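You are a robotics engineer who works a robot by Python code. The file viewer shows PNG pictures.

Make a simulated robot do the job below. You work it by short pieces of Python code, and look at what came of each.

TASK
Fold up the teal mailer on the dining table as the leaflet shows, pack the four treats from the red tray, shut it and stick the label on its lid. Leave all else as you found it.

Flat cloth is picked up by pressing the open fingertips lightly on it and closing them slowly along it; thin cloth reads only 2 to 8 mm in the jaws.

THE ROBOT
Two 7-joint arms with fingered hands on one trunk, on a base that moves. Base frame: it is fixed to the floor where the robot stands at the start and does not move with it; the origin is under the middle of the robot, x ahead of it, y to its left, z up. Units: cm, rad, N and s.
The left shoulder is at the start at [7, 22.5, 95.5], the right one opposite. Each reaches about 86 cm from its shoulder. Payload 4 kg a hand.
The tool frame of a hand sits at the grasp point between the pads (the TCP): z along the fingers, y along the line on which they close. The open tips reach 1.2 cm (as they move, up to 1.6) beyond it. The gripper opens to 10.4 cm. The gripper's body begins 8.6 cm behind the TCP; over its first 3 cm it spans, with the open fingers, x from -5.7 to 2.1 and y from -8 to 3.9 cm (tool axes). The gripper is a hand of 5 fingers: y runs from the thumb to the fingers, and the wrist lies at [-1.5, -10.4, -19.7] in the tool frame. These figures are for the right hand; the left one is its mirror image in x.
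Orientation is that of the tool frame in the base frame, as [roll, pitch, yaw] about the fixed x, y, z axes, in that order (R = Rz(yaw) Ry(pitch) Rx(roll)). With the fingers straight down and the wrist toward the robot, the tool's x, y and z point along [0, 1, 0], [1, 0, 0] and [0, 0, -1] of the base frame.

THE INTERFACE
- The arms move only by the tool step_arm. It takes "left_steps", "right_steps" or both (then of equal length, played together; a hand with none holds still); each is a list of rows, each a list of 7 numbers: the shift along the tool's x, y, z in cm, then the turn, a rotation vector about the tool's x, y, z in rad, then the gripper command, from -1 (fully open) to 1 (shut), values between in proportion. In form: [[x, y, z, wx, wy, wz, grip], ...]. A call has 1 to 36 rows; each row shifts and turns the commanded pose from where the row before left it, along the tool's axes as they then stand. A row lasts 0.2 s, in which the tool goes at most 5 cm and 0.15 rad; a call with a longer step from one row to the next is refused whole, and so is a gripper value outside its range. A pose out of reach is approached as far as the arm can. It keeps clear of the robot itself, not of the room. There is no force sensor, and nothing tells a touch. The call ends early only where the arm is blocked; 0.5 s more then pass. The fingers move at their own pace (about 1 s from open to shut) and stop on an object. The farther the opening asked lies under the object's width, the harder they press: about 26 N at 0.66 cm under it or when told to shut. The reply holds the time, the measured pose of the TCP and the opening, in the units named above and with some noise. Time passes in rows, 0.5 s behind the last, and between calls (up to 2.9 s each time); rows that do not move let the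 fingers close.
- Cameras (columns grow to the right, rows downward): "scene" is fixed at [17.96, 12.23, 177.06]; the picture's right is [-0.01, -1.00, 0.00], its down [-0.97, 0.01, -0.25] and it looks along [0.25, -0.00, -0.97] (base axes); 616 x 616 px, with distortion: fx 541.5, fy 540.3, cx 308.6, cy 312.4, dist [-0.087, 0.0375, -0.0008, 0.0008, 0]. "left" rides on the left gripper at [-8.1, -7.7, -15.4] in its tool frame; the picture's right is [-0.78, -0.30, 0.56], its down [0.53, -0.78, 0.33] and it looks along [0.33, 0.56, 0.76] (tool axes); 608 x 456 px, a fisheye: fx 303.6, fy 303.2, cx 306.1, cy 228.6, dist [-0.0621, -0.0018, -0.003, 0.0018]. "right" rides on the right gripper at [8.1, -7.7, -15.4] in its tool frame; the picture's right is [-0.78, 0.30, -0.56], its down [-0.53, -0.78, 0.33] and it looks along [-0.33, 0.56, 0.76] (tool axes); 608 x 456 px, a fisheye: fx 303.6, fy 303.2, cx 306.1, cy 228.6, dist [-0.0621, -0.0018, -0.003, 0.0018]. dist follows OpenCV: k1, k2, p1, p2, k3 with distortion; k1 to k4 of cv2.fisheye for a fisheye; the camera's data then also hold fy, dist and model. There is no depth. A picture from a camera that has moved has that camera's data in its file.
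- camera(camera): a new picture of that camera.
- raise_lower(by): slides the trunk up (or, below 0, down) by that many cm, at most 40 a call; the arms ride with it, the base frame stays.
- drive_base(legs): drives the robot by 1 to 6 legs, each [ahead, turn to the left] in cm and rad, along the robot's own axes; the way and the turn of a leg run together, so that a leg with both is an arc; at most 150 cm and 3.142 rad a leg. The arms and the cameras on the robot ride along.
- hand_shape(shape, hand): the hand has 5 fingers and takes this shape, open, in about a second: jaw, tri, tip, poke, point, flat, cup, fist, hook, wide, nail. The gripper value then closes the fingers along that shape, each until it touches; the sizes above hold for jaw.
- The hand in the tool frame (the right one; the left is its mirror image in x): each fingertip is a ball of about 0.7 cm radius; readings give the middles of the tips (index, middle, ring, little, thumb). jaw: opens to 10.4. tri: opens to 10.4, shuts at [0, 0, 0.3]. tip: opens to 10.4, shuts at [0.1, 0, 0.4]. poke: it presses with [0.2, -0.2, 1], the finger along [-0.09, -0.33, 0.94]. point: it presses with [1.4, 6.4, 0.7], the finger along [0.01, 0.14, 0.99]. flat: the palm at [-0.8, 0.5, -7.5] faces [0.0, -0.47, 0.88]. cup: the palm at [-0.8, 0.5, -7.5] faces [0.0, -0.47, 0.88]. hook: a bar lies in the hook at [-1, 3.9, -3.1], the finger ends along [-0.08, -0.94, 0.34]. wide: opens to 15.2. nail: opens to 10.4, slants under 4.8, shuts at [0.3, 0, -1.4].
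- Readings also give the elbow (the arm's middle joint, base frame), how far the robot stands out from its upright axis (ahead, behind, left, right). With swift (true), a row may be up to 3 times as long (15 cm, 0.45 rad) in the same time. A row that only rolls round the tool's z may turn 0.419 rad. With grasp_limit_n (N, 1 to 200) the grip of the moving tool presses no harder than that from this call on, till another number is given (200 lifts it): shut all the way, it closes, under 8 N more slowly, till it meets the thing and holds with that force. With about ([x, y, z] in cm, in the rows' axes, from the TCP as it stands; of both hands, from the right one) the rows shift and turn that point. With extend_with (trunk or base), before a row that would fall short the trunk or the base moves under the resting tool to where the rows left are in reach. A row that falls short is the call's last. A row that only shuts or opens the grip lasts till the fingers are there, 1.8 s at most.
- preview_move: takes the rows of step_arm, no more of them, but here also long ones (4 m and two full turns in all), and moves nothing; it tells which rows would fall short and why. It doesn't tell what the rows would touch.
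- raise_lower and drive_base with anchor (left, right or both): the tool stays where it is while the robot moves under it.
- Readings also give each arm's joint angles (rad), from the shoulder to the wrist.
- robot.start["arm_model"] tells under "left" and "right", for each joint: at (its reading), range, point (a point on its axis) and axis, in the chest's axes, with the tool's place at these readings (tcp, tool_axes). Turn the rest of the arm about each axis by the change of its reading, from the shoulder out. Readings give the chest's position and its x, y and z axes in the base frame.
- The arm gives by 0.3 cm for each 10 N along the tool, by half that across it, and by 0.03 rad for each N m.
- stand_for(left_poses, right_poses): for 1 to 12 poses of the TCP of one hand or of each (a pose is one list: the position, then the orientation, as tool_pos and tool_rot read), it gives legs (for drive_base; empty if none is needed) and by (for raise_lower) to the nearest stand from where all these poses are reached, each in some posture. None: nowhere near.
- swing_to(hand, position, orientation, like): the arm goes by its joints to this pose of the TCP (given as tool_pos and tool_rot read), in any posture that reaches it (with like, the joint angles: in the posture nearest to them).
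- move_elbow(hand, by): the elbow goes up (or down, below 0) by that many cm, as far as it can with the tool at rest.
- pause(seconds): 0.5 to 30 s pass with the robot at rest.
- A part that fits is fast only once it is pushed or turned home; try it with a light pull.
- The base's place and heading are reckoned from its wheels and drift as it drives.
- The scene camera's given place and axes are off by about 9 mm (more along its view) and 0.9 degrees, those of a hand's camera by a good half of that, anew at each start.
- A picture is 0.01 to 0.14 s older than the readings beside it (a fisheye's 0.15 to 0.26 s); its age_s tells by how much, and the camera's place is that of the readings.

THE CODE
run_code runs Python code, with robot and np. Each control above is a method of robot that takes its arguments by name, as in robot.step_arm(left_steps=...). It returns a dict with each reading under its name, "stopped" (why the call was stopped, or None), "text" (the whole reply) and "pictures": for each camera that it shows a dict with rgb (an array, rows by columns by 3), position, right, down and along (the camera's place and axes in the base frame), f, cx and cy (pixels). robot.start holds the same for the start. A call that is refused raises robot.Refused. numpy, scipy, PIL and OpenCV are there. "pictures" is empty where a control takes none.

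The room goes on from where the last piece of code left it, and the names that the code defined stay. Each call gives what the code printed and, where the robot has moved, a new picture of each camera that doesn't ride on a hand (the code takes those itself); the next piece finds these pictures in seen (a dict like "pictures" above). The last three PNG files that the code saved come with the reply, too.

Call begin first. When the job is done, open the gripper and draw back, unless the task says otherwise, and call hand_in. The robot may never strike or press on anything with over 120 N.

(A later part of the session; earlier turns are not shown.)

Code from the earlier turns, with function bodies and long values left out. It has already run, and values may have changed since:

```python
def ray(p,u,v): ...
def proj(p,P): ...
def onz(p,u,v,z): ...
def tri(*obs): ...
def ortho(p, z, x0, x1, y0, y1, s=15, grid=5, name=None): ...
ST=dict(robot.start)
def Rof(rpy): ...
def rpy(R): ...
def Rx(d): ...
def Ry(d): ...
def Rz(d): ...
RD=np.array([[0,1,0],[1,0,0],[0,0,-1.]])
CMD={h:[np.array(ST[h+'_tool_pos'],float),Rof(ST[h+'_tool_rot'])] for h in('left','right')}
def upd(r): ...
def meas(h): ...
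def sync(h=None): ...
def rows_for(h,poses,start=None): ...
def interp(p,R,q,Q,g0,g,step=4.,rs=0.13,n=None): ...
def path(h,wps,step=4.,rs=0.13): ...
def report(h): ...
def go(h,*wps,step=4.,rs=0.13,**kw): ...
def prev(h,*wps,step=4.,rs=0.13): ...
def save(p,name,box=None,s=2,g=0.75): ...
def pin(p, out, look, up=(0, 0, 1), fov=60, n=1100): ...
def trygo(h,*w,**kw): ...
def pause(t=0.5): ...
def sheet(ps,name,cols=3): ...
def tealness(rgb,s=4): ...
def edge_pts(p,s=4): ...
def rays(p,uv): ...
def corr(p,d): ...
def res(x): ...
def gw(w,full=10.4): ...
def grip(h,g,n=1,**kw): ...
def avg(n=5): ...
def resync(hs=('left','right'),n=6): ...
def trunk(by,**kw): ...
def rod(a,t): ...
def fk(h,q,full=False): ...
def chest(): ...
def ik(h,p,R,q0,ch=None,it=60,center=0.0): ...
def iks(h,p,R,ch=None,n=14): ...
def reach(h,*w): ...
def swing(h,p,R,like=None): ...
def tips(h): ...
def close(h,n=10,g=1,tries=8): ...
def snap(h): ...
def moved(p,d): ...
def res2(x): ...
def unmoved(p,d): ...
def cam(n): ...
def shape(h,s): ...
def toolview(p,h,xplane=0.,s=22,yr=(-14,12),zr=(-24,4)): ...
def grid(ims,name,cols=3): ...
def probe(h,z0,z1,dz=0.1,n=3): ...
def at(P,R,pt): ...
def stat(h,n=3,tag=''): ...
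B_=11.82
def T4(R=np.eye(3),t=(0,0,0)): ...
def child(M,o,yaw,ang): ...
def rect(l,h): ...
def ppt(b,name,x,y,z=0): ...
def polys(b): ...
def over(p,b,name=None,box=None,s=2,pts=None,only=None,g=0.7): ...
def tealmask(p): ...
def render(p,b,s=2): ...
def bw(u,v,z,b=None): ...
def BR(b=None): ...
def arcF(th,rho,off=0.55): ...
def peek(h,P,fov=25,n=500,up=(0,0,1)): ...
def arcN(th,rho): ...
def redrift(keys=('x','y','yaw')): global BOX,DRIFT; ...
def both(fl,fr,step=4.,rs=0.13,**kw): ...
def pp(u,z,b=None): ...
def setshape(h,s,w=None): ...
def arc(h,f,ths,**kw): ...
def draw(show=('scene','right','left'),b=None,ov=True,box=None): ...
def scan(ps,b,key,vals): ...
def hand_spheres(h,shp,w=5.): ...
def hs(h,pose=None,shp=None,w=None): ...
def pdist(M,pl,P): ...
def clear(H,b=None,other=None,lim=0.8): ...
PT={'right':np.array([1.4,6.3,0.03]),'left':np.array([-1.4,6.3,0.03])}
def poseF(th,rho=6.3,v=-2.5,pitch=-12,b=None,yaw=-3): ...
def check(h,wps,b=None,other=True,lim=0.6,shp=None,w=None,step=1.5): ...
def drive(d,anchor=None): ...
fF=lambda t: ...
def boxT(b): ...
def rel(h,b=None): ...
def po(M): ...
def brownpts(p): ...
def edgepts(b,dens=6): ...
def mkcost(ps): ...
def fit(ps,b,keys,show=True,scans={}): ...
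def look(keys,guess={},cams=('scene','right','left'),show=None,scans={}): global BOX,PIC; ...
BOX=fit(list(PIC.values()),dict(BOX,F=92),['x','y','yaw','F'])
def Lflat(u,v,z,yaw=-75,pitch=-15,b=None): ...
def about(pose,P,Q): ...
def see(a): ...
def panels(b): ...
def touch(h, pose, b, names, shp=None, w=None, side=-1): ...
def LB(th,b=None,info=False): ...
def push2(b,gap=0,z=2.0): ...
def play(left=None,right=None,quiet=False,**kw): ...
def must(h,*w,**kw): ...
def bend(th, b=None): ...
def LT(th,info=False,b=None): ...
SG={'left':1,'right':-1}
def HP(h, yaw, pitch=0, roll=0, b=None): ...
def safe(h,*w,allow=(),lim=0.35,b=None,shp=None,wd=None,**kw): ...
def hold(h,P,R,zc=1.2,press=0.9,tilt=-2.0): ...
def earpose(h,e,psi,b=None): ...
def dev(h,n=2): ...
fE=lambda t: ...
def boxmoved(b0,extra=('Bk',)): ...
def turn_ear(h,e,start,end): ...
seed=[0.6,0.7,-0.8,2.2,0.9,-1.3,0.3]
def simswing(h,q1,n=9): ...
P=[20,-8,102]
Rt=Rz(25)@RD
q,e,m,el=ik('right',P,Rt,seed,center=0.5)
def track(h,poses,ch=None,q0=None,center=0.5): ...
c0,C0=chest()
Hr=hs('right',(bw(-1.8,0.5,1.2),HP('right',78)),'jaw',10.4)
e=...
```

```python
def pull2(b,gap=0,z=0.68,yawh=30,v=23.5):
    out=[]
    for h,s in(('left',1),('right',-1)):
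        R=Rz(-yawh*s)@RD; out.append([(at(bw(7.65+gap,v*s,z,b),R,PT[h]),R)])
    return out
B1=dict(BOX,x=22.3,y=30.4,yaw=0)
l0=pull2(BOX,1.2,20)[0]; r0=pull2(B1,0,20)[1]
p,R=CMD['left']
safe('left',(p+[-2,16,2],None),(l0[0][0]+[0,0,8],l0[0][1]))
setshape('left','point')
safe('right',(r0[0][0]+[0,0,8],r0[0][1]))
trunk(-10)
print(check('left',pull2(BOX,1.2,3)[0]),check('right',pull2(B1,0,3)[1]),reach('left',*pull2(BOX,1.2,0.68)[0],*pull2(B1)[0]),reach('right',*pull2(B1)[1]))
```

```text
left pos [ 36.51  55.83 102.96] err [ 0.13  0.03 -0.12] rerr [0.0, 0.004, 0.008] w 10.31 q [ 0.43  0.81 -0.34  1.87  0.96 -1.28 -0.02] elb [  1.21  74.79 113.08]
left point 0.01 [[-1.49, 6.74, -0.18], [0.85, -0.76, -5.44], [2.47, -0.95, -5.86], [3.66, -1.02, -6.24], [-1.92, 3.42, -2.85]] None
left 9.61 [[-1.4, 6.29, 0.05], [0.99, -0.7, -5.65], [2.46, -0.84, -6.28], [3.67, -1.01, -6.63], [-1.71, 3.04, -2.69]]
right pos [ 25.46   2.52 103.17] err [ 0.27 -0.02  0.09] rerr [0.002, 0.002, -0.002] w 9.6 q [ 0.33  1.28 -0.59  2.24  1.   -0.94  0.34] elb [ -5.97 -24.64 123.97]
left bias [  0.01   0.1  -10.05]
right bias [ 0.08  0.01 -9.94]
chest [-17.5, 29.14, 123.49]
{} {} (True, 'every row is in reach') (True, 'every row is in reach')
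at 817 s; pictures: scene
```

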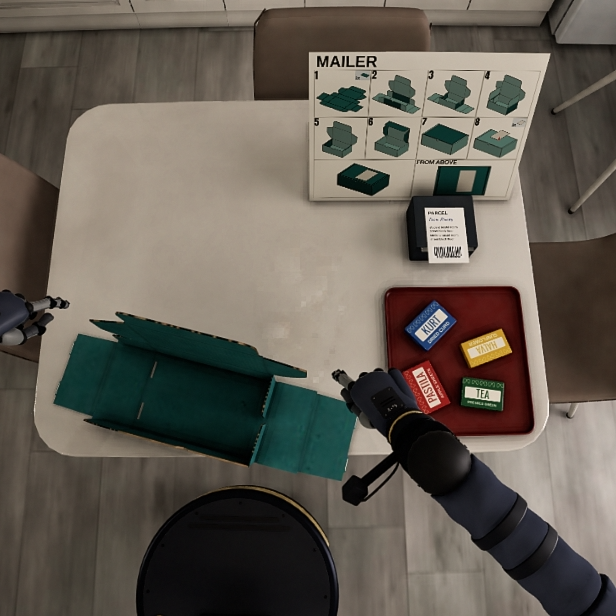

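```python
look(['x','y','yaw'])
B0=dict(BOX)
both(pull2(B0,1.2,3)[0],pull2(B1,0,3)[1],quiet=True)
both(pull2(B0,1.2,0.62)[0],pull2(B1,0,0.62)[1],step=0.6,quiet=True)
print(dev('left'),dev('right'),tips('left')[0],tips('right')[0])
la=pull2(B0,0,0.62)[0][0]; lb=pull2(B1,0,0.62)[0][0]
go('left',la,(la[0]*0.6+lb[0]*0.4,None),step=0.6)
print(boxmoved(dict(B0,x=26,yaw=-8),())[0]['yaw'],tips('left')[0])
```

```text
{'x': 26.97, 'y': 30.78, 'yaw': -13.6} 4030
(0.13295408164696912, [0.01, -0.1, 0.09], [-0.008, 0.003, -0.005]) (0.26611820425109656, [0.24, 0.11, 0.05], [-0.004, -0.004, -0.001]) [41.03 51.52 75.74] [30.26  7.08 75.72]
left pos [31.3  56.91 75.7 ] err [ 0.12 -0.11  0.  ] rerr [-0.008, 0.003, -0.005] w 9.61 q [ 0.09  0.76 -0.38  1.7   0.86 -0.86 -0.2 ] elb [-6.06 73.67 99.48]
-13.79 [36.06 52.57 75.68]
at 825 s; pictures: scene
```

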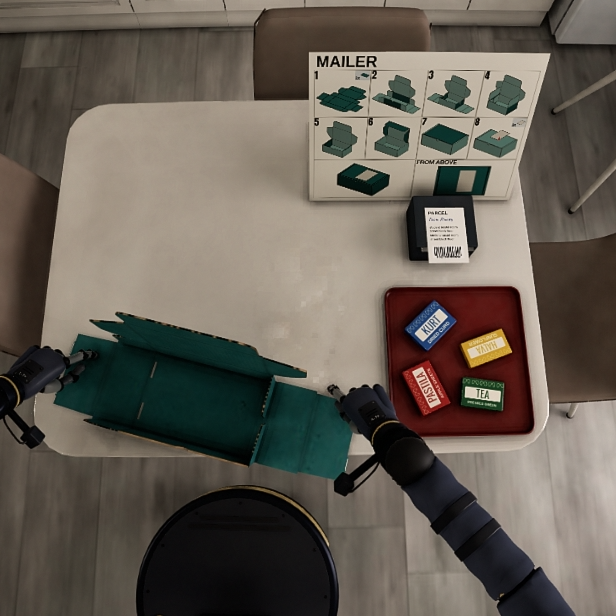

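```python
both([(CMD['left'][0]+[0,0,3],None)],[(CMD['right'][0]+[0,0,3],None)],step=1.5,quiet=True)
p,R=CMD['right']; safe('right',(p+[-2,-6,14],None),quiet=True)
look(['x','y','yaw'])
def pullF(b,gap=0,v=14.5,z=2.0,yaw=95):
    R=HP('left',yaw,8,0,b); return (at(ppt(b,'F',z,-v,0.8+gap),R,PT['left']),R)
ps=pullF(BOX,1.2); print(ps[0],clear(hs('left',ps)),clear(hs('left',pullF(BOX,0))))
p,R=CMD['left']
w=[(p+[-3,2,9],None),(ps[0]+[0.5,0,10],ps[1]),ps]
print(check('left',w),reach('left',*w,pullF(dict(BOX,x=24,yaw=0))))
```

```text
{'x': 26.95, 'y': 30.87, 'yaw': -13.42} 4241
[27.92 51.81 78.22] {} {'eFL:index': 0.0, 'eFL:thumb': 0.1}
{} (True, 'every row is in reach')
at 828 s; pictures: scene
```

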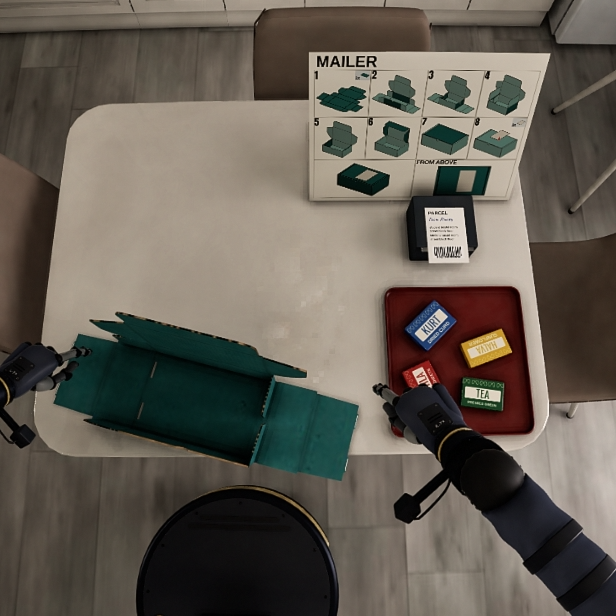

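```python
ps=pullF(BOX,1.2,yaw=102); print(clear(hs('left',pullF(BOX,0,yaw=102))))
p,R=CMD['left']
safe('left',(p+[-3,2,9],None),(ps[0]+[0.5,0,10],ps[1]),ps,quiet=True)
p1=pullF(BOX,0,yaw=102)
go('left',p1,(p1[0]+BR()@[-3,0,0],Rz(5)@p1[1]),step=0.5)
look(['x','y','yaw'],dict(x=BOX['x']-1.2,yaw=BOX['yaw']+6),show=('scene',),scans={'yaw':np.arange(-14,2,1.)})
```

```text
{'eFL:index': 0.0, 'eFL:thumb': 0.5}
left pos [24.63 52.22 78.3 ] err [ 0.15 -0.12  0.18] rerr [-0.0, -0.001, -0.005] w 9.61 q [ 0.43  0.78 -0.7   1.65  1.36 -1.44 -1.43] elb [  1.41  73.63 102.26]
{'x': 25.8, 'y': 30.95, 'yaw': -9.26} 4576
at 835 s; pictures: scene, a.png
```

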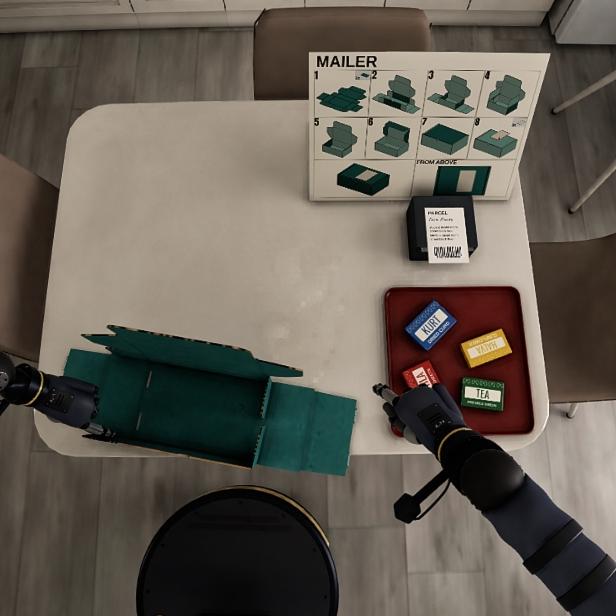

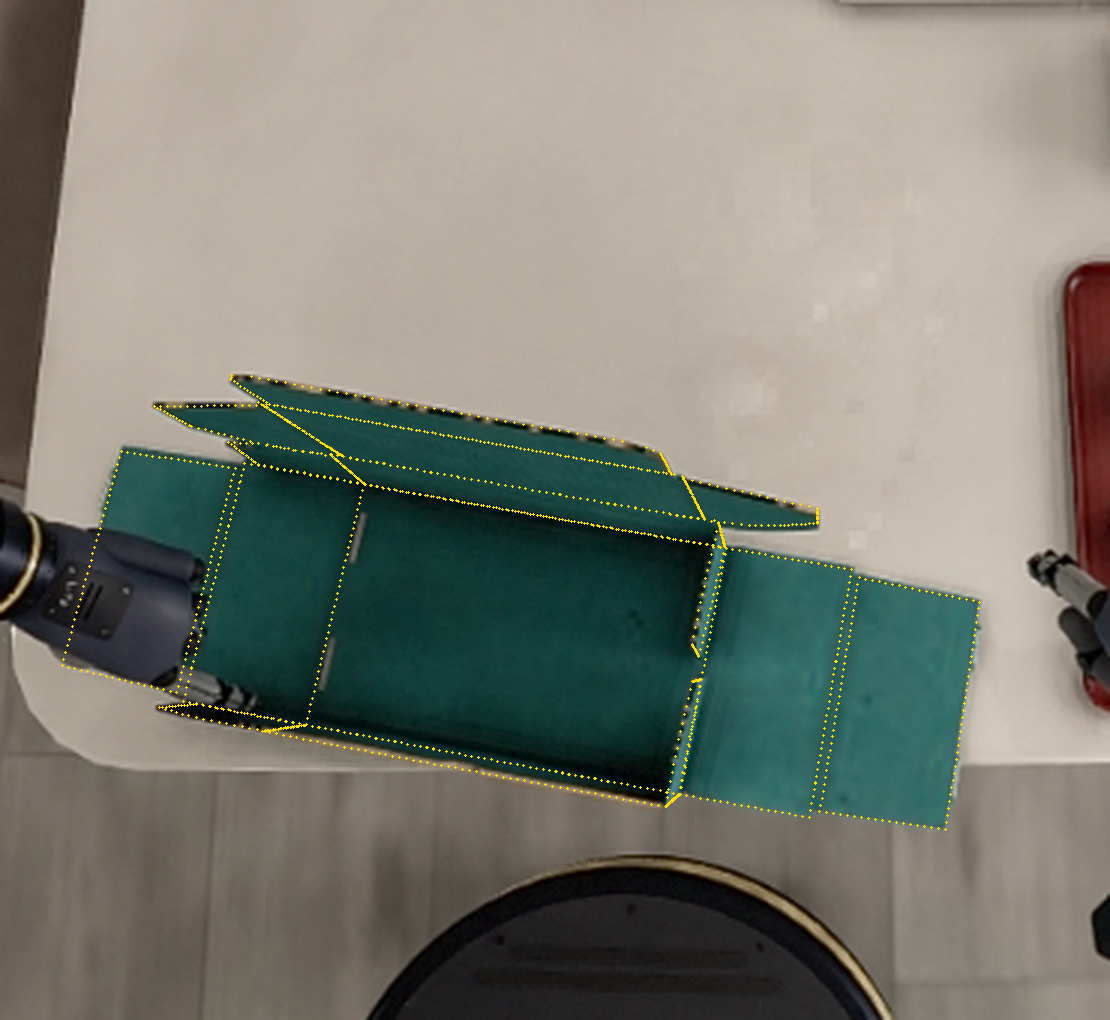

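```python
go('left',pullF(BOX,0.3,yaw=102),pullF(BOX,0.3,v=11,yaw=102),step=1,quiet=True)
b1=dict(BOX,x=BOX['x']-2.0,yaw=BOX['yaw']+5)
go('left',pullF(BOX,0,v=11,yaw=102),pullF(b1,-0.3,v=11,yaw=102),step=0.5,quiet=True)
look(['x','y','yaw'],dict(x=b1['x'],yaw=b1['yaw']),scans={'yaw':np.arange(-10,3,1.)})
print(np.linalg.solve(panels(BOX)['F'][0],np.r_[tips('left')[0],1]))
```

```text
{'x': 23.77, 'y': 31.14, 'yaw': -3.03} 5489
[  2.13 -10.88   0.99   1.  ]
at 838 s; pictures: scene
```

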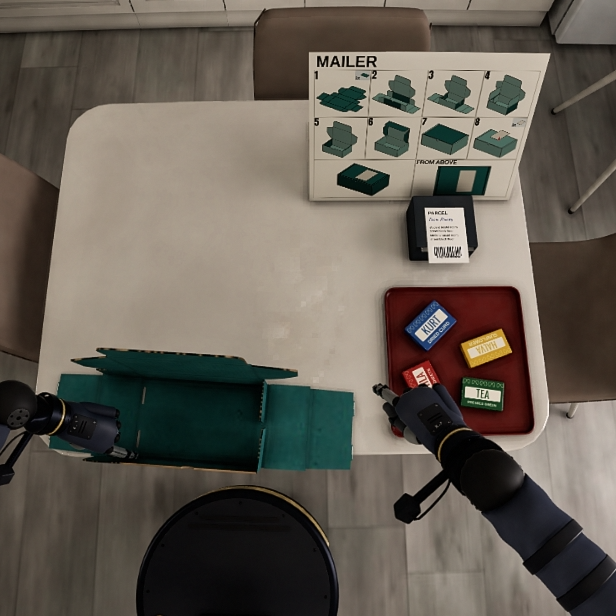

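```python
safe('left',pullF(BOX,0.4,v=11,yaw=102),pullF(BOX,0.4,v=6,yaw=102),step=1,quiet=True,allow=('F:index','eFL:index'))
b1=dict(BOX,x=BOX['x']-1.3,yaw=BOX['yaw']+2.6)
go('left',pullF(BOX,0,v=6,yaw=102),pullF(b1,-0.15,v=6,yaw=102),step=0.5,quiet=True)
p,R=CMD['left']; go('left',(p+[1.2,0,0],None),quiet=True)
look(['x','y','yaw'],dict(x=b1['x'],yaw=b1['yaw']))
safe('left',(p+[2,8,2],None),(p+[2,14,10],None),quiet=True)
setshape('right','jaw')
look(['x','y','yaw','F','Bk'],show=('scene',))
c0,C0=chest()
for dx in (0,5):
  for dz in (0,-5,-10):
    ch=(c0+[dx,0,dz],C0)
    r=track('right',[(bw(-1.8,0.5,z),HP('right',78)) for z in (25,12,0.5)],ch)
    s='dx %d dz %d hold e%.2f m%.2f |'%(dx,dz,max(x[1] for x in r),min(x[2] for x in r))
    for e in ('eBL','eFL'):
        r=track('left',[earpose('left',e,a)[0] for a in (-12,20,50,90,120)],ch)
        s+=' %s e%.2f m%.2f q4 %s q6 %s|'%(e,max(x[1] for x in r),min(x[2] for x in r),np.round([x[0][3] for x in r],1),np.round([x[0][5] for x in r],1))
    print(s)
```

```text
{'x': 22.14, 'y': 31.2, 'yaw': 0.19} 5512
right jaw 9.72 [[0.56, 5.85, 0.18], [-1.11, 5.54, 0.31], [-2.7, 4.98, 0.25], [-4.27, 4.93, -1.51], [0.08, -5.66, 0.31]] None
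right 9.88 [[0.65, 5.97, 0.27], [-1.08, 5.94, 0.37], [-2.76, 6.0, 0.01], [-4.23, 5.61, -1.73], [0.16, -5.97, 0.16]]
{'x': 22.46, 'y': 31.13, 'yaw': 0.33, 'F': 86.36, 'Bk': 88.49} 4449
dx 0 dz 0 hold e0.00 m0.37 | eBL e0.00 m0.45 q4 [0.6 0.9 1.2 1.5 1.7] q6 [-1.6 -1.5 -1.4 -1.2 -0.9]| eFL e0.00 m0.44 q4 [2.1 2.  1.9 1.8 1.8] q6 [-0.   0.1  0.2  0.4  0.6]|
dx 0 dz -5 hold e0.00 m0.36 | eBL e0.00 m0.46 q4 [0.9 1.1 1.3 1.7 1.9] q6 [-1.5 -1.5 -1.4 -1.2 -0.9]| eFL e0.00 m0.29 q4 [2.2 2.1 2.  1.9 1.9] q6 [0.3 0.1 0.2 0.5 0.6]|
dx 0 dz -10 hold e0.00 m0.38 | eBL e0.00 m0.46 q4 [1.  1.3 1.4 1.8 2. ] q6 [-1.5 -1.5 -1.4 -1.2 -0.9]| eFL e0.37 m0.00 q4 [2.4 2.2 2.1 2.  2. ] q6 [0.3 0.1 0.2 0.4 0.4]|
dx 5 dz 0 hold e0.00 m0.21 | eBL e0.00 m0.53 q4 [1.  1.2 1.4 1.7 1.8] q6 [-1.5 -1.4 -1.3 -1.1 -0.9]| eFL e0.00 m0.41 q4 [2.1 2.  2.  1.9 1.9] q6 [0.4 0.2 0.2 0.3 0.5]|
dx 5 dz -5 hold e0.00 m0.20 | eBL e0.00 m0.54 q4 [1.2 1.3 1.5 1.8 2. ] q6 [-1.5 -1.4 -1.3 -1.1 -0.9]| eFL e0.00 m0.25 q4 [2.3 2.2 2.1 2.1 2.1] q6 [0.5 0.2 0.1 0.4 0.5]|
dx 5 dz -10 hold e0.00 m0.23 | eBL e0.00 m0.40 q4 [1.3 1.5 1.6 1.9 2.1] q6 [-1.5 -1.4 -1.3 -1.1 -0.8]| eFL e0.00 m0.03 q4 [2.4 2.3 2.2 2.2 2.2] q6 [0.5 0.2 0.1 0.3 0.3]|
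at 847 s; pictures: scene, a.png
```

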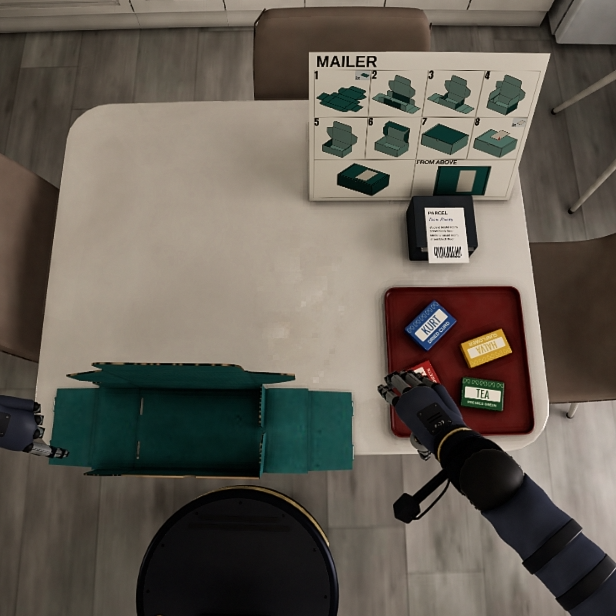

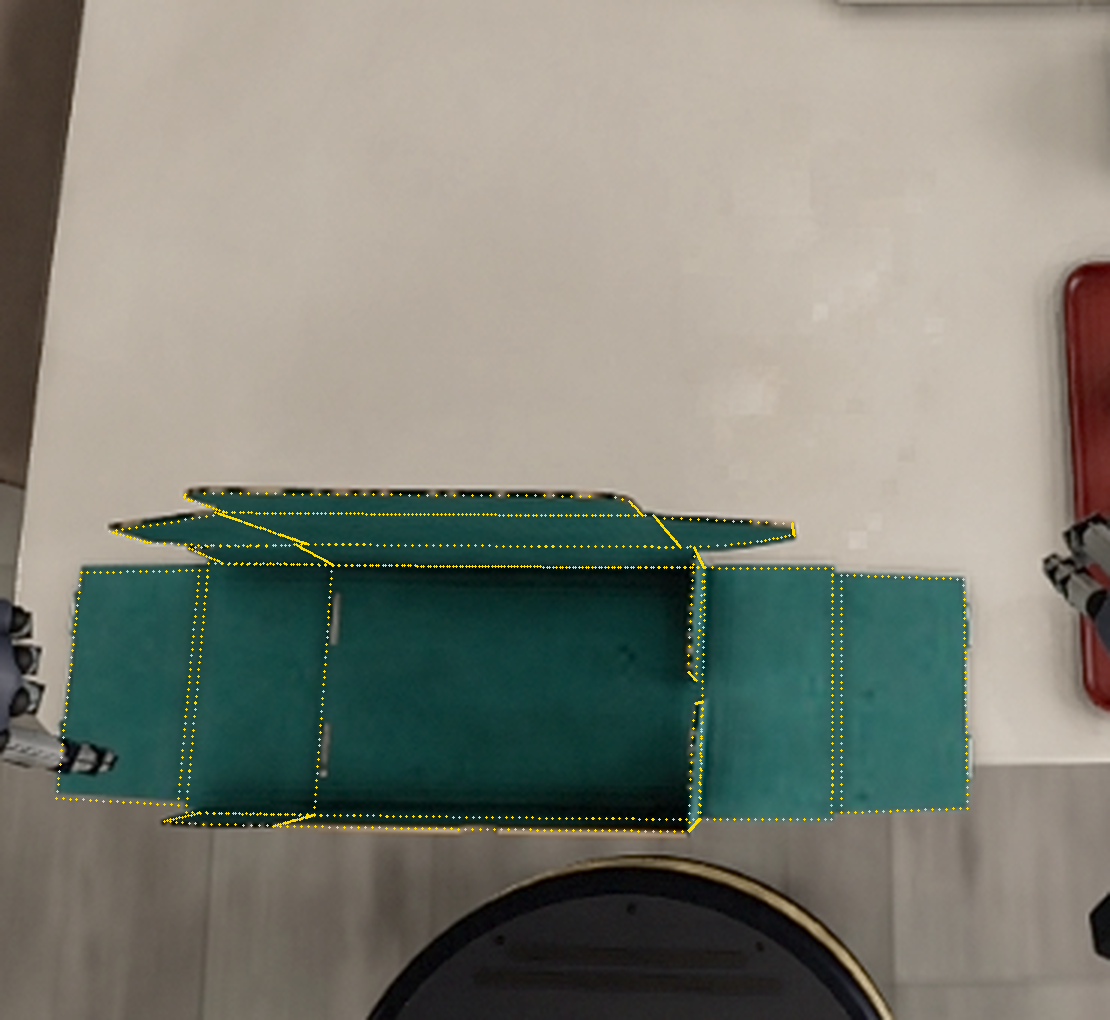

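```python
Rh=HP('right',78)
safe('right',(bw(-2.5,-20,17),HP('right',55)),(bw(-1.8,0.5,14),Rh),quiet=True)
trunk(-4)
print(check('right',[(bw(-1.8,0.5,2.1),Rh)]))
look(['x','y','yaw'])
hold('right',bw(-1.8,0.5,0),HP('right',78))
look(['x','y','yaw','F','Bk'])
Be=dict(BOX); ps=earpose('left','eBL',-14,Be)[0]
p,R=CMD['left']
w=[(ps[0]+[-3,9,9],ps[1]),(ps[0]+[1,7,2],ps[1]),(ps[0]+[0.5,0,0],ps[1])]
print(check('left',w),reach('left',*w,*[earpose('left','eBL',a,Be)[0] for a in (0,30,60,90,120)]))
```

```text
left bias [ 0.07 -0.07 -3.77]
right bias [ 0.04  0.01 -4.2 ]
chest [-17.38, 29.05, 119.42]
{}
{'x': 22.39, 'y': 31.15, 'yaw': 0.3} 4704
hold right d [ 0.14 -0.02  0.76] e [-0.004, -0.003, -0.003]
{'x': 22.47, 'y': 31.28, 'yaw': 0.07, 'F': 84.41, 'Bk': 88.46} 5170
{} (True, 'every row is in reach')
at 858 s; pictures: scene
```

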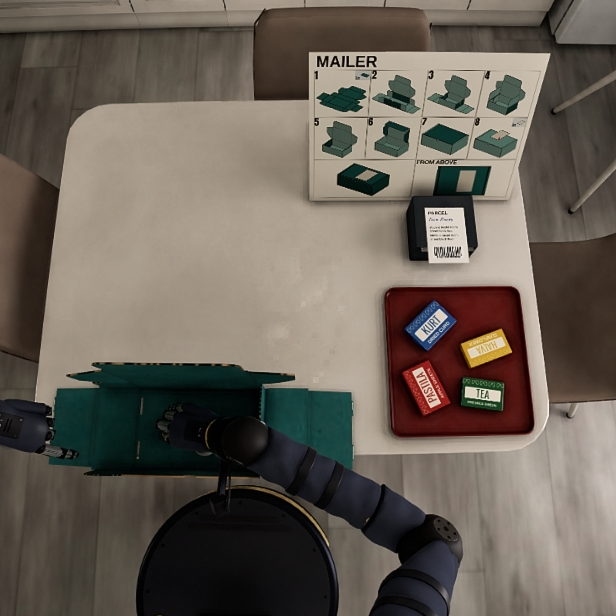

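```python
safe('left',*w,quiet=True); go('left',ps,quiet=True)
Hr=hs('right')
for a in (0,30,60,90,120):
    pz,b=earpose('left','eBL',a,Be); print(a,clear(hs('left',pz),b,Hr,0.5))
turn_ear('left','eBL',-10,120)
```

```text
0 {'eBL:index': 0.1}
30 {'eBL:index': 0.1}
60 {'eBL:index': 0.1}
90 {'eBL:index': 0.1}
120 {'eBL:index': 0.1, 'HAND index-ring': 2.3}
22 (0.10178765613144446, [0.02, -0.01, 0.1], [0.002, -0.002, 0.001]) (0.11, -0.12, 0.16)
50 (0.07803941785867656, [-0.06, -0.04, 0.01], [0.001, 0.002, -0.002]) (0.14, -0.09, 0.11)
90 (0.133456366289963, [0.07, -0.05, 0.1], [-0.001, -0.0, 0.002]) (0.15, -0.12, 0.09)
(0.08755559946366086, [0.04, -0.02, 0.07], [-0.008, 0.002, 0.001])
{'x': 22.36, 'y': 31.26, 'yaw': -0.18, 'Bk': 87.52, 'eBL': 123.12} 5211
{'x': 22.37, 'y': 31.29, 'yaw': 0.08, 'Bk': 87.29, 'F': 83.84, 'eBL': 93.55} 5254
at 887 s; pictures: scene, a.png
```

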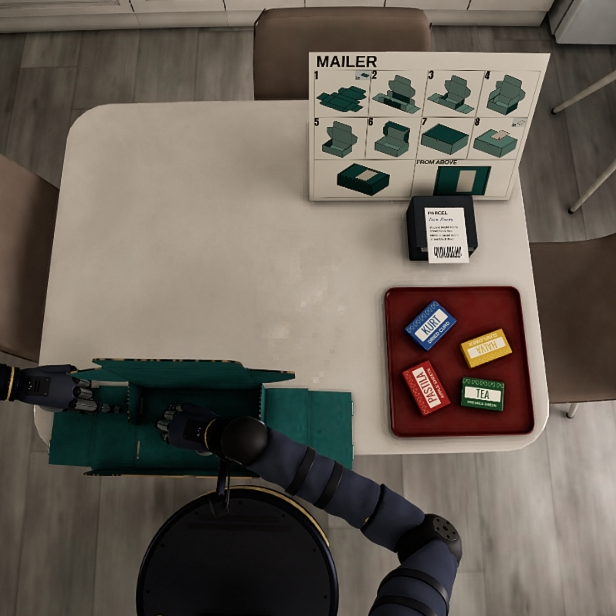

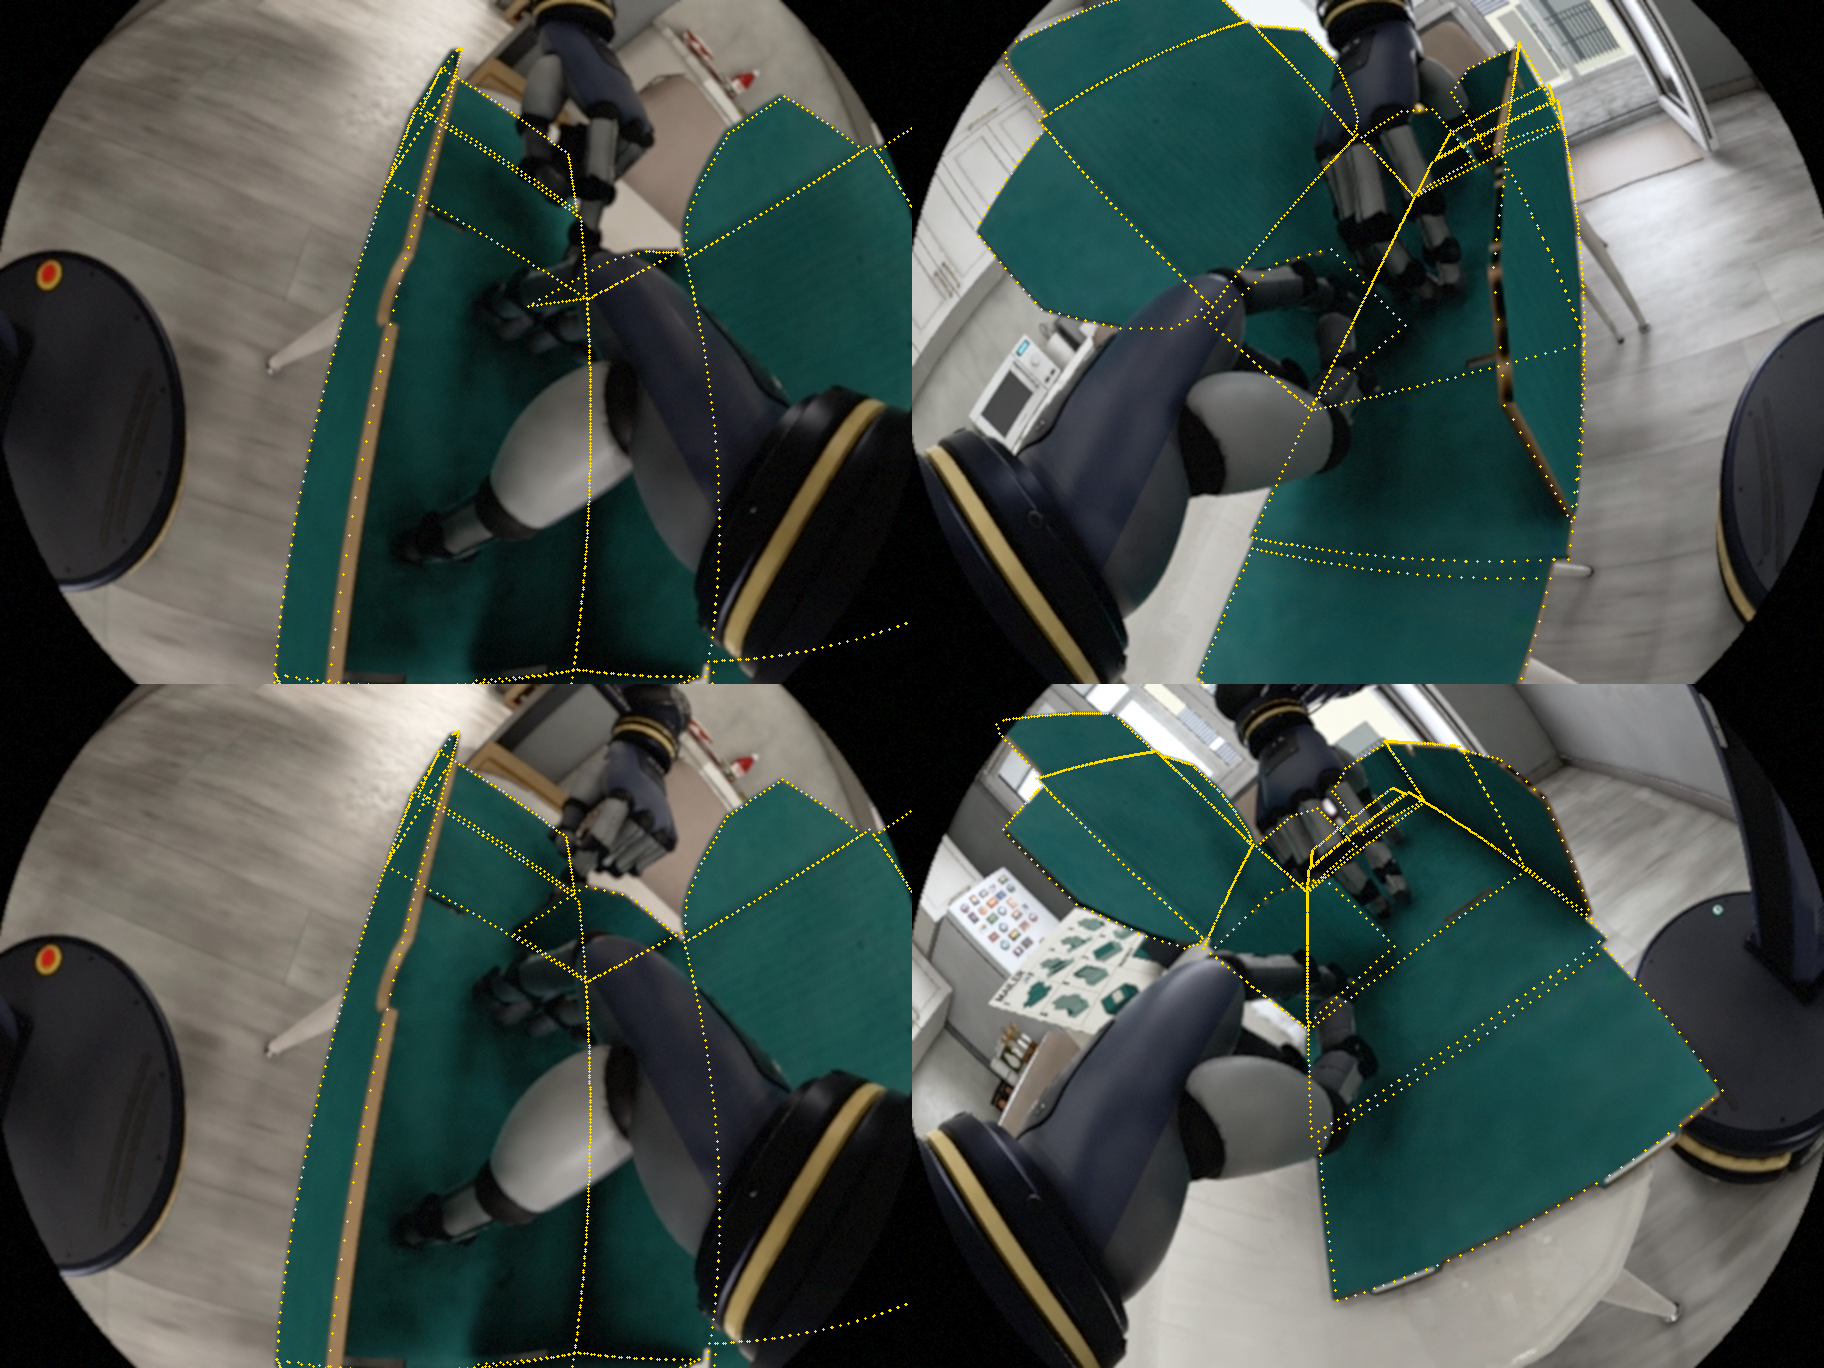

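```python
p,R=CMD['left']
safe('left',(p+[-1,4,2],None),(p+[-6,12,10],HP('left',70,-10)))
SS={'left':'L','right':'R'}
def liftpose(h,al,b=None,rho=6.8,u=-6.1,yaw=35,pitch=-42,gap=0):
    k='s'+SS[h]; b=dict(b or BOX); b[k]=al; s=SG[h]; R=HP(h,yaw,pitch,0,b); a=np.radians(al)
    P=bw(u,s*(B_+rho*np.cos(a)+2*np.sin(a)),0.1+rho*np.sin(a)-2*np.cos(a),b)
    ps,who=touch(h,(at(P,R,PT[h]),R),b,[k],'point')
    return (ps[0]-gap*panels(b)[k][0][:3,2],ps[1]),b,who
print(SG)
Bt=dict(BOX,eFL=90)
for al in (0,15,30,45,60,75,92):
    ps,b,who=liftpose('left',al,Bt); print(al,ps[0],ps[0]+ps[1]@PT['left'],who,clear(hs('left',ps),b,hs('right'),0.6))
c0,C0=chest()
for dx in (-8,-14,-20):
  for dz in (0,-6,-12):
    ch=(c0+[dx,0,dz],C0)
    r=track('right',[(bw(-1.8,0.5,z),HP('right',78)) for z in (14,0.5)],ch)
    s='dx %d dz %d hold e%.2f m%.2f |'%(dx,dz,max(x[1] for x in r),min(x[2] for x in r))
    for nm,L in (('eFL',[earpose('left','eFL',a)[0] for a in (-12,20,50,90,120)]),('lift',[liftpose('left',a,Bt)[0] for a in (0,30,60,92)])):
        r=track('left',L,ch)
        s+=' %s e%.2f m%.2f q4 %s q6 %s|'%(nm,max(x[1] for x in r),min(x[2] for x in r),np.round([x[0][3] for x in r],1),np.round([x[0][5] for x in r],1))
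    print(s)
```

```text
left pos [20.93 64.28 85.19] err [-0.07 -0.23 -0.09] rerr [-0.001, 0.001, 0.003] w 0.01 q [-0.4   1.23  0.14  1.85  1.99 -1.03 -1.29] elb [-12.61  82.73 108.98]
{'left': 1, 'right': -1}
0 [13.19 53.74 68.48] [16.24 49.9  72.68] ('sL', np.str_('index'), [8.3, 7.7]) {'sL:index': -0.0, 'pL:index': 0.1, 'iL:index': 0.1}
15 [13.19 53.98 70.95] [16.24 50.14 75.14] ('sL', np.str_('index'), [8.3, 7.4]) {'sL:index': -0.0, 'pL:index': -0.1, 'iL:index': -0.1}
30 [13.19 53.52 73.17] [16.24 49.68 77.36] ('sL', np.str_('index'), [8.1, 7.0]) {'sL:index': -0.0, 'pL:index': -0.1, 'iL:index': -0.1}
45 [13.19 52.47 75.05] [16.25 48.63 79.24] ('sL', np.str_('index'), [8.2, 7.0]) {'sL:index': -0.0, 'pL:index': -0.0, 'iL:index': 0.0}
60 [13.19 50.99 76.47] [16.25 47.15 80.66] ('sL', np.str_('index'), [6.8, 6.1]) {'sL:index': -0.0, 'pL:index': 0.1, 'iL:index': 0.2}
75 [13.2  49.43 77.33] [16.25 45.59 81.52] ('sL', np.str_('index'), [6.8, 6.1]) {'sL:index': -0.0, 'pL:index': 0.4, 'iL:index': 0.5}
92 [13.2  47.45 77.78] [16.25 43.61 81.97] ('sL', np.str_('index'), [6.8, 6.1]) {'eFL:index': -0.2, 'sL:index': -0.0, 'pL:index': 0.6}
dx -8 dz 0 hold e0.00 m0.70 | eFL e0.00 m0.44 q4 [2.1 1.9 1.8 1.7 1.6] q6 [-0.2 -0.4 -0.8 -1.1 -1.1]| lift e0.00 m0.47 q4 [1.6 1.7 1.9 2. ] q6 [-1.  -0.9 -0.8 -0.7]|
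dx -8 dz -6 hold e0.00 m0.65 | eFL e0.00 m0.28 q4 [2.2 2.1 1.9 1.8 1.8] q6 [-0.7 -0.9 -0.9 -1.1 -1.2]| lift e0.00 m0.33 q4 [1.8 2.  2.1 2.2] q6 [-0.9 -0.9 -0.8 -0.6]|
dx -8 dz -12 hold e0.00 m0.64 | eFL e0.00 m0.15 q4 [2.4 2.2 2.1 1.9 1.8] q6 [-1.1 -1.1 -1.  -1.1 -1.2]| lift e0.00 m0.16 q4 [2.  2.1 2.3 2.4] q6 [-0.9 -0.9 -0.8 -0.7]|
dx -14 dz 0 hold e0.00 m0.71 | eFL e0.00 m0.57 q4 [1.9 1.8 1.6 1.4 1.4] q6 [-0.3 -0.6 -0.9 -1.1 -1.2]| lift e0.00 m0.52 q4 [1.4 1.6 1.8 1.9] q6 [-1.  -0.9 -0.8 -0.6]|
dx -14 dz -6 hold e0.00 m0.76 | eFL e0.00 m0.42 q4 [2.1 1.9 1.7 1.6 1.5] q6 [-0.4 -0.6 -0.9 -1.2 -1.2]| lift e0.00 m0.45 q4 [1.7 1.9 2.  2.1] q6 [-0.9 -0.8 -0.7 -0.6]|
dx -14 dz -12 hold e0.00 m0.80 | eFL e0.00 m0.29 q4 [2.2 2.  1.9 1.7 1.6] q6 [-0.3 -0.7 -1.  -1.2 -1.2]| lift e0.00 m0.28 q4 [1.9 2.  2.2 2.2] q6 [-0.8 -0.8 -0.7 -0.6]|
dx -20 dz 0 hold e0.00 m0.58 | eFL e0.00 m0.73 q4 [1.8 1.6 1.4 1.1 1.1] q6 [-0.5 -0.8 -1.  -1.2 -1.3]| lift e0.00 m0.54 q4 [1.3 1.5 1.7 1.7] q6 [-0.9 -0.9 -0.7 -0.6]|
dx -20 dz -6 hold e0.00 m0.64 | eFL e0.00 m0.58 q4 [1.9 1.7 1.5 1.3 1.2] q6 [-0.5 -0.8 -1.  -1.2 -1.3]| lift e0.00 m0.59 q4 [1.5 1.7 1.8 1.9] q6 [-0.8 -0.8 -0.7 -0.5]|
dx -20 dz -12 hold e0.00 m0.68 | eFL e0.00 m0.47 q4 [2.  1.8 1.6 1.4 1.3] q6 [-0.6 -0.9 -1.1 -1.2 -1.3]| lift e0.00 m0.44 q4 [1.7 1.9 2.  2.1] q6 [-0.7 -0.8 -0.7 -0.6]|
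at 892 s; pictures: scene
```

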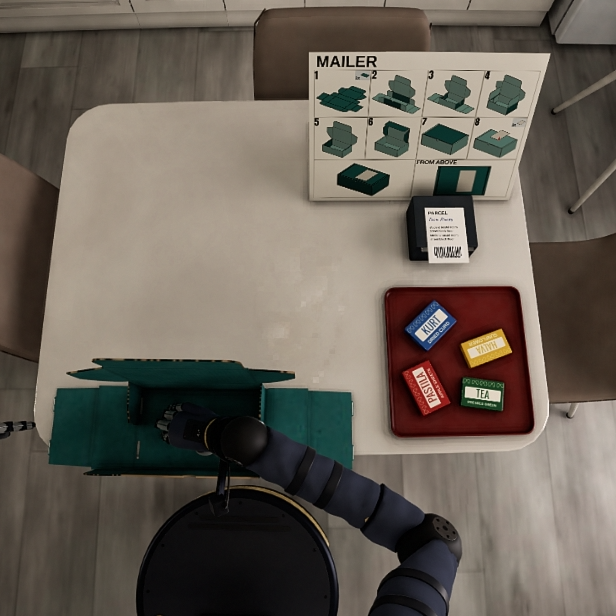

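```python
def unhold(h,dz=2.2):
    p,R=CMD[h]; go(h,(p+[0,0,dz],None),step=0.7,quiet=True)
unhold('right')
drive(-18,anchor='right')
trunk(-4,anchor='right')
look(['x','y','yaw','F','Bk'])
hold('right',bw(-1.8,0.5,0),HP('right',78))
look(['x','y','yaw','F','Bk'],show=('scene','right','left'))
report('left'); report('right')
```

```text
drive None [-35.81, 29.54, -0.001]
left bias [-18.26   0.29  -0.17]
right bias [-0.09  0.22 -0.  ]
left bias [-0.02 -0.05 -3.92]
right bias [0.03 0.02 0.02]
chest [-35.57, 29.36, 115.67]
{'x': 22.56, 'y': 31.28, 'yaw': 0.05, 'F': 85.01, 'Bk': 87.5} 5436
hold right d [0.1  0.06 0.71] e [-0.002, -0.004, -0.003]
{'x': 22.54, 'y': 31.27, 'yaw': -0.09, 'F': 84.14, 'Bk': 87.52} 5334
left pos [ 2.66 64.63 81.26] err [-0.06 -0.12  0.07] rerr [-0.0, -0.002, 0.0] w 0.01 q [-0.39  1.23  0.13  1.84  1.98 -1.04 -1.29] elb [-30.32  83.   104.87]
right pos [20.82 31.86 76.06] err [0.06 0.08 0.71] rerr [0.001, -0.003, -0.002] w 10.41 q [ 0.85  0.24 -0.98  1.23  1.22 -1.08 -0.71] elb [-3.7   0.55 95.04]
at 909 s; pictures: scene, a.png, b.png, c.png
```

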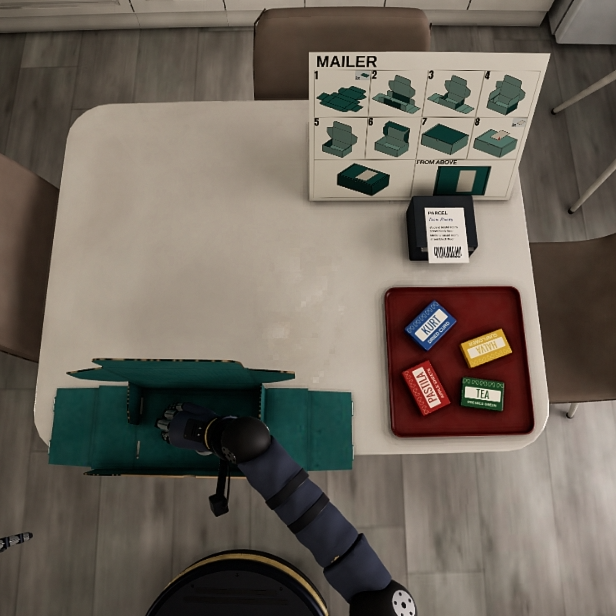

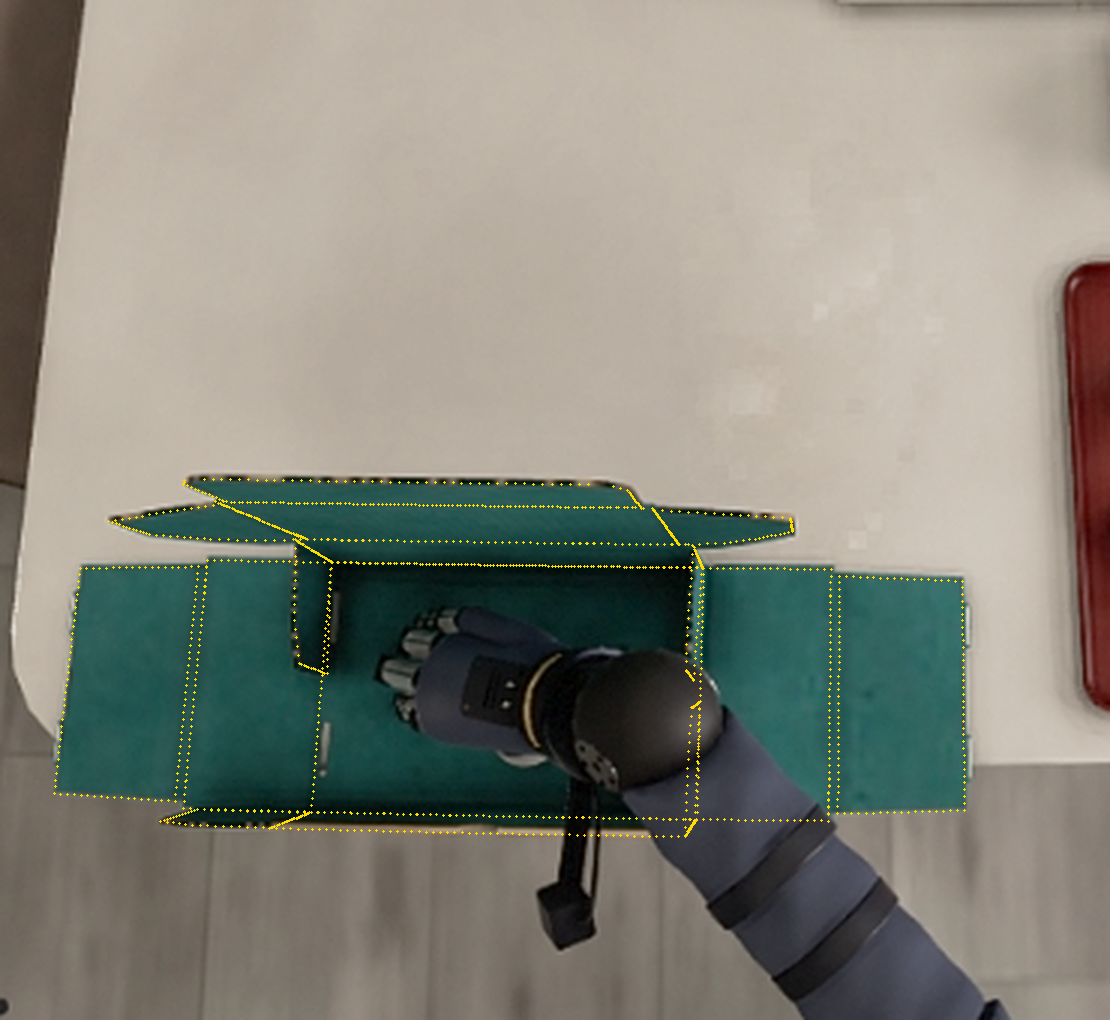

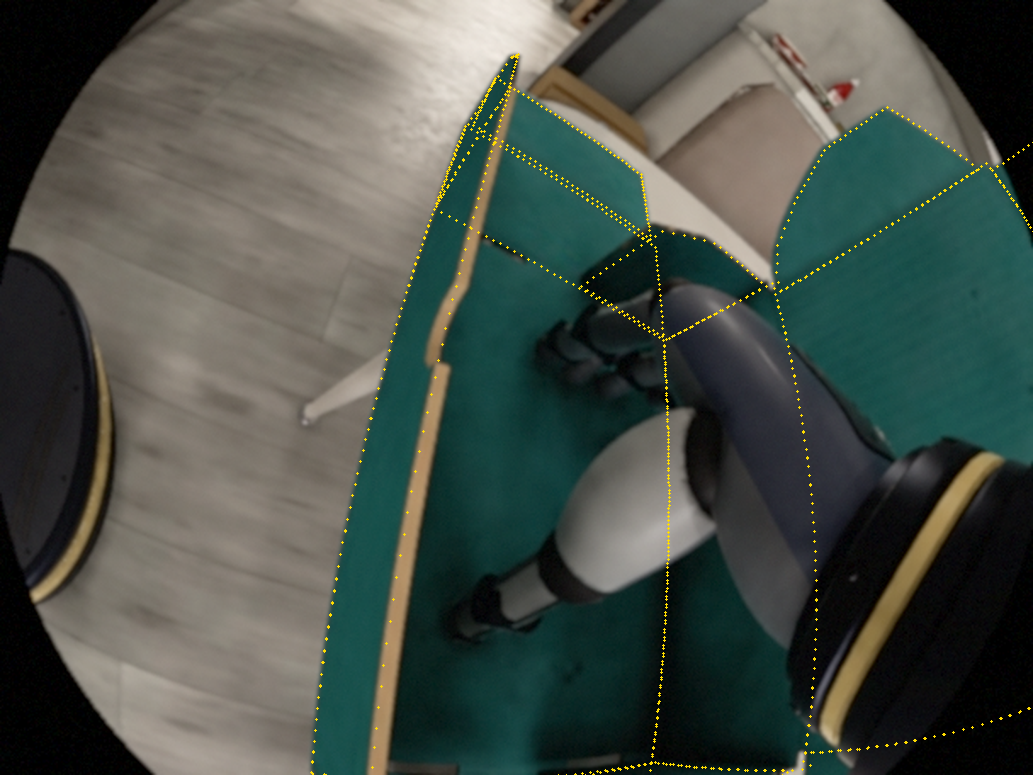

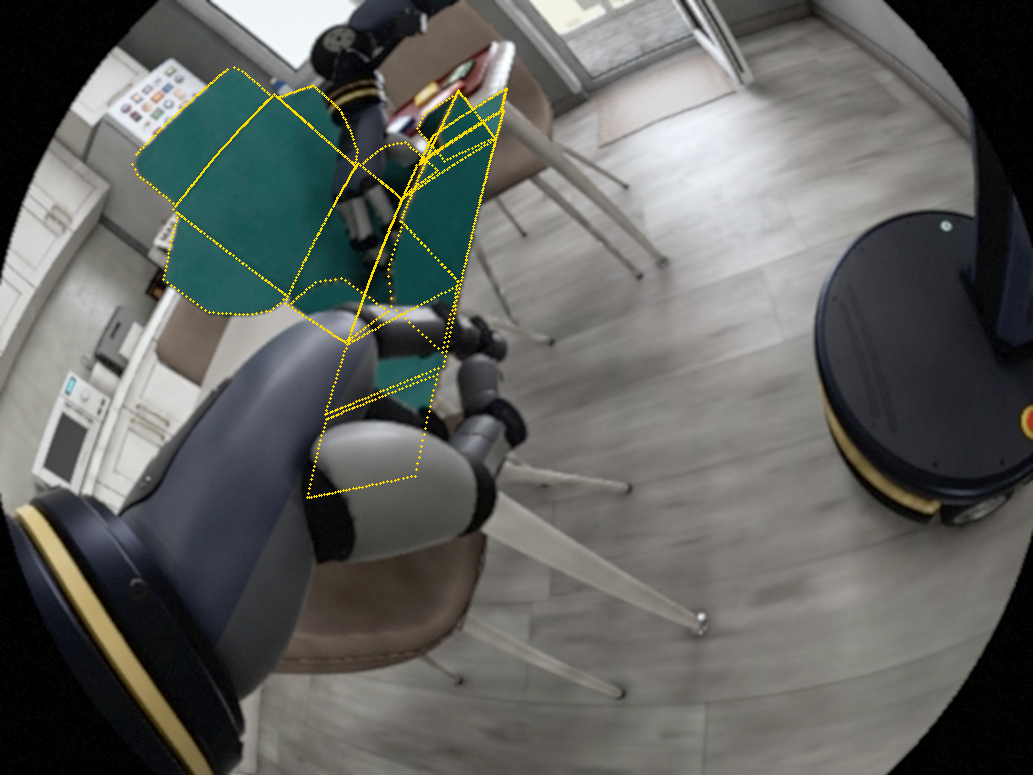

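```python
Be=dict(BOX); ps=earpose('left','eFL',-14,Be)[0]; Hr=hs('right')
for a in (0,30,60,80,90,105,120):
    pz,b=earpose('left','eFL',a,Be); print(a,clear(hs('left',pz),b,Hr,0.6))
w=[(ps[0]+[-3,1,2],ps[1]),ps]
print(reach('left',*w,*[earpose('left','eFL',a,Be)[0] for a in (0,30,60,90,120)]))
safe('left',*w)
turn_ear('left','eFL',-10,118)
```

```text
0 {'eFL:index': 0.2}
30 {'eFL:index': 0.2}
60 {'eFL:index': 0.1}
80 {'eFL:index': 0.1}
90 {'eFL:index': 0.0}
105 {'eFL:index': 0.1}
120 {'eFL:index': 0.1, 'HAND index-index': 1.4}
(True, 'every row is in reach')
left pos [ 9.15 53.68 75.33] err [ 0.05 -0.21  0.28] rerr [-0.002, -0.003, -0.0] w 0.01 q [-0.09  0.96 -0.31  1.94  1.28 -0.62 -0.55] elb [-28.05  78.66  96.28]
22 (0.19784386285053812, [-0.1, -0.16, 0.06], [0.001, -0.002, -0.006]) (0.12, -0.08, -0.05)
50 (0.17687358168073197, [0.01, -0.18, -0.0], [-0.001, -0.0, -0.001]) (0.11, -0.09, -0.01)
90 (0.09393727403403702, [0.09, -0.02, -0.01], [0.003, -0.004, 0.001]) (0.12, -0.1, -0.05)
(0.14223180887437378, [0.03, -0.14, 0.01], [0.001, -0.001, -0.001])
{'x': 22.6, 'y': 31.29, 'yaw': 0.19, 'Bk': 87.63, 'eFL': 120.81} 5433
{'x': 22.5, 'y': 31.4, 'yaw': 0.01, 'Bk': 87.36, 'F': 86.08, 'eFL': 91.37} 5715
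at 935 s; pictures: scene, a.png
```

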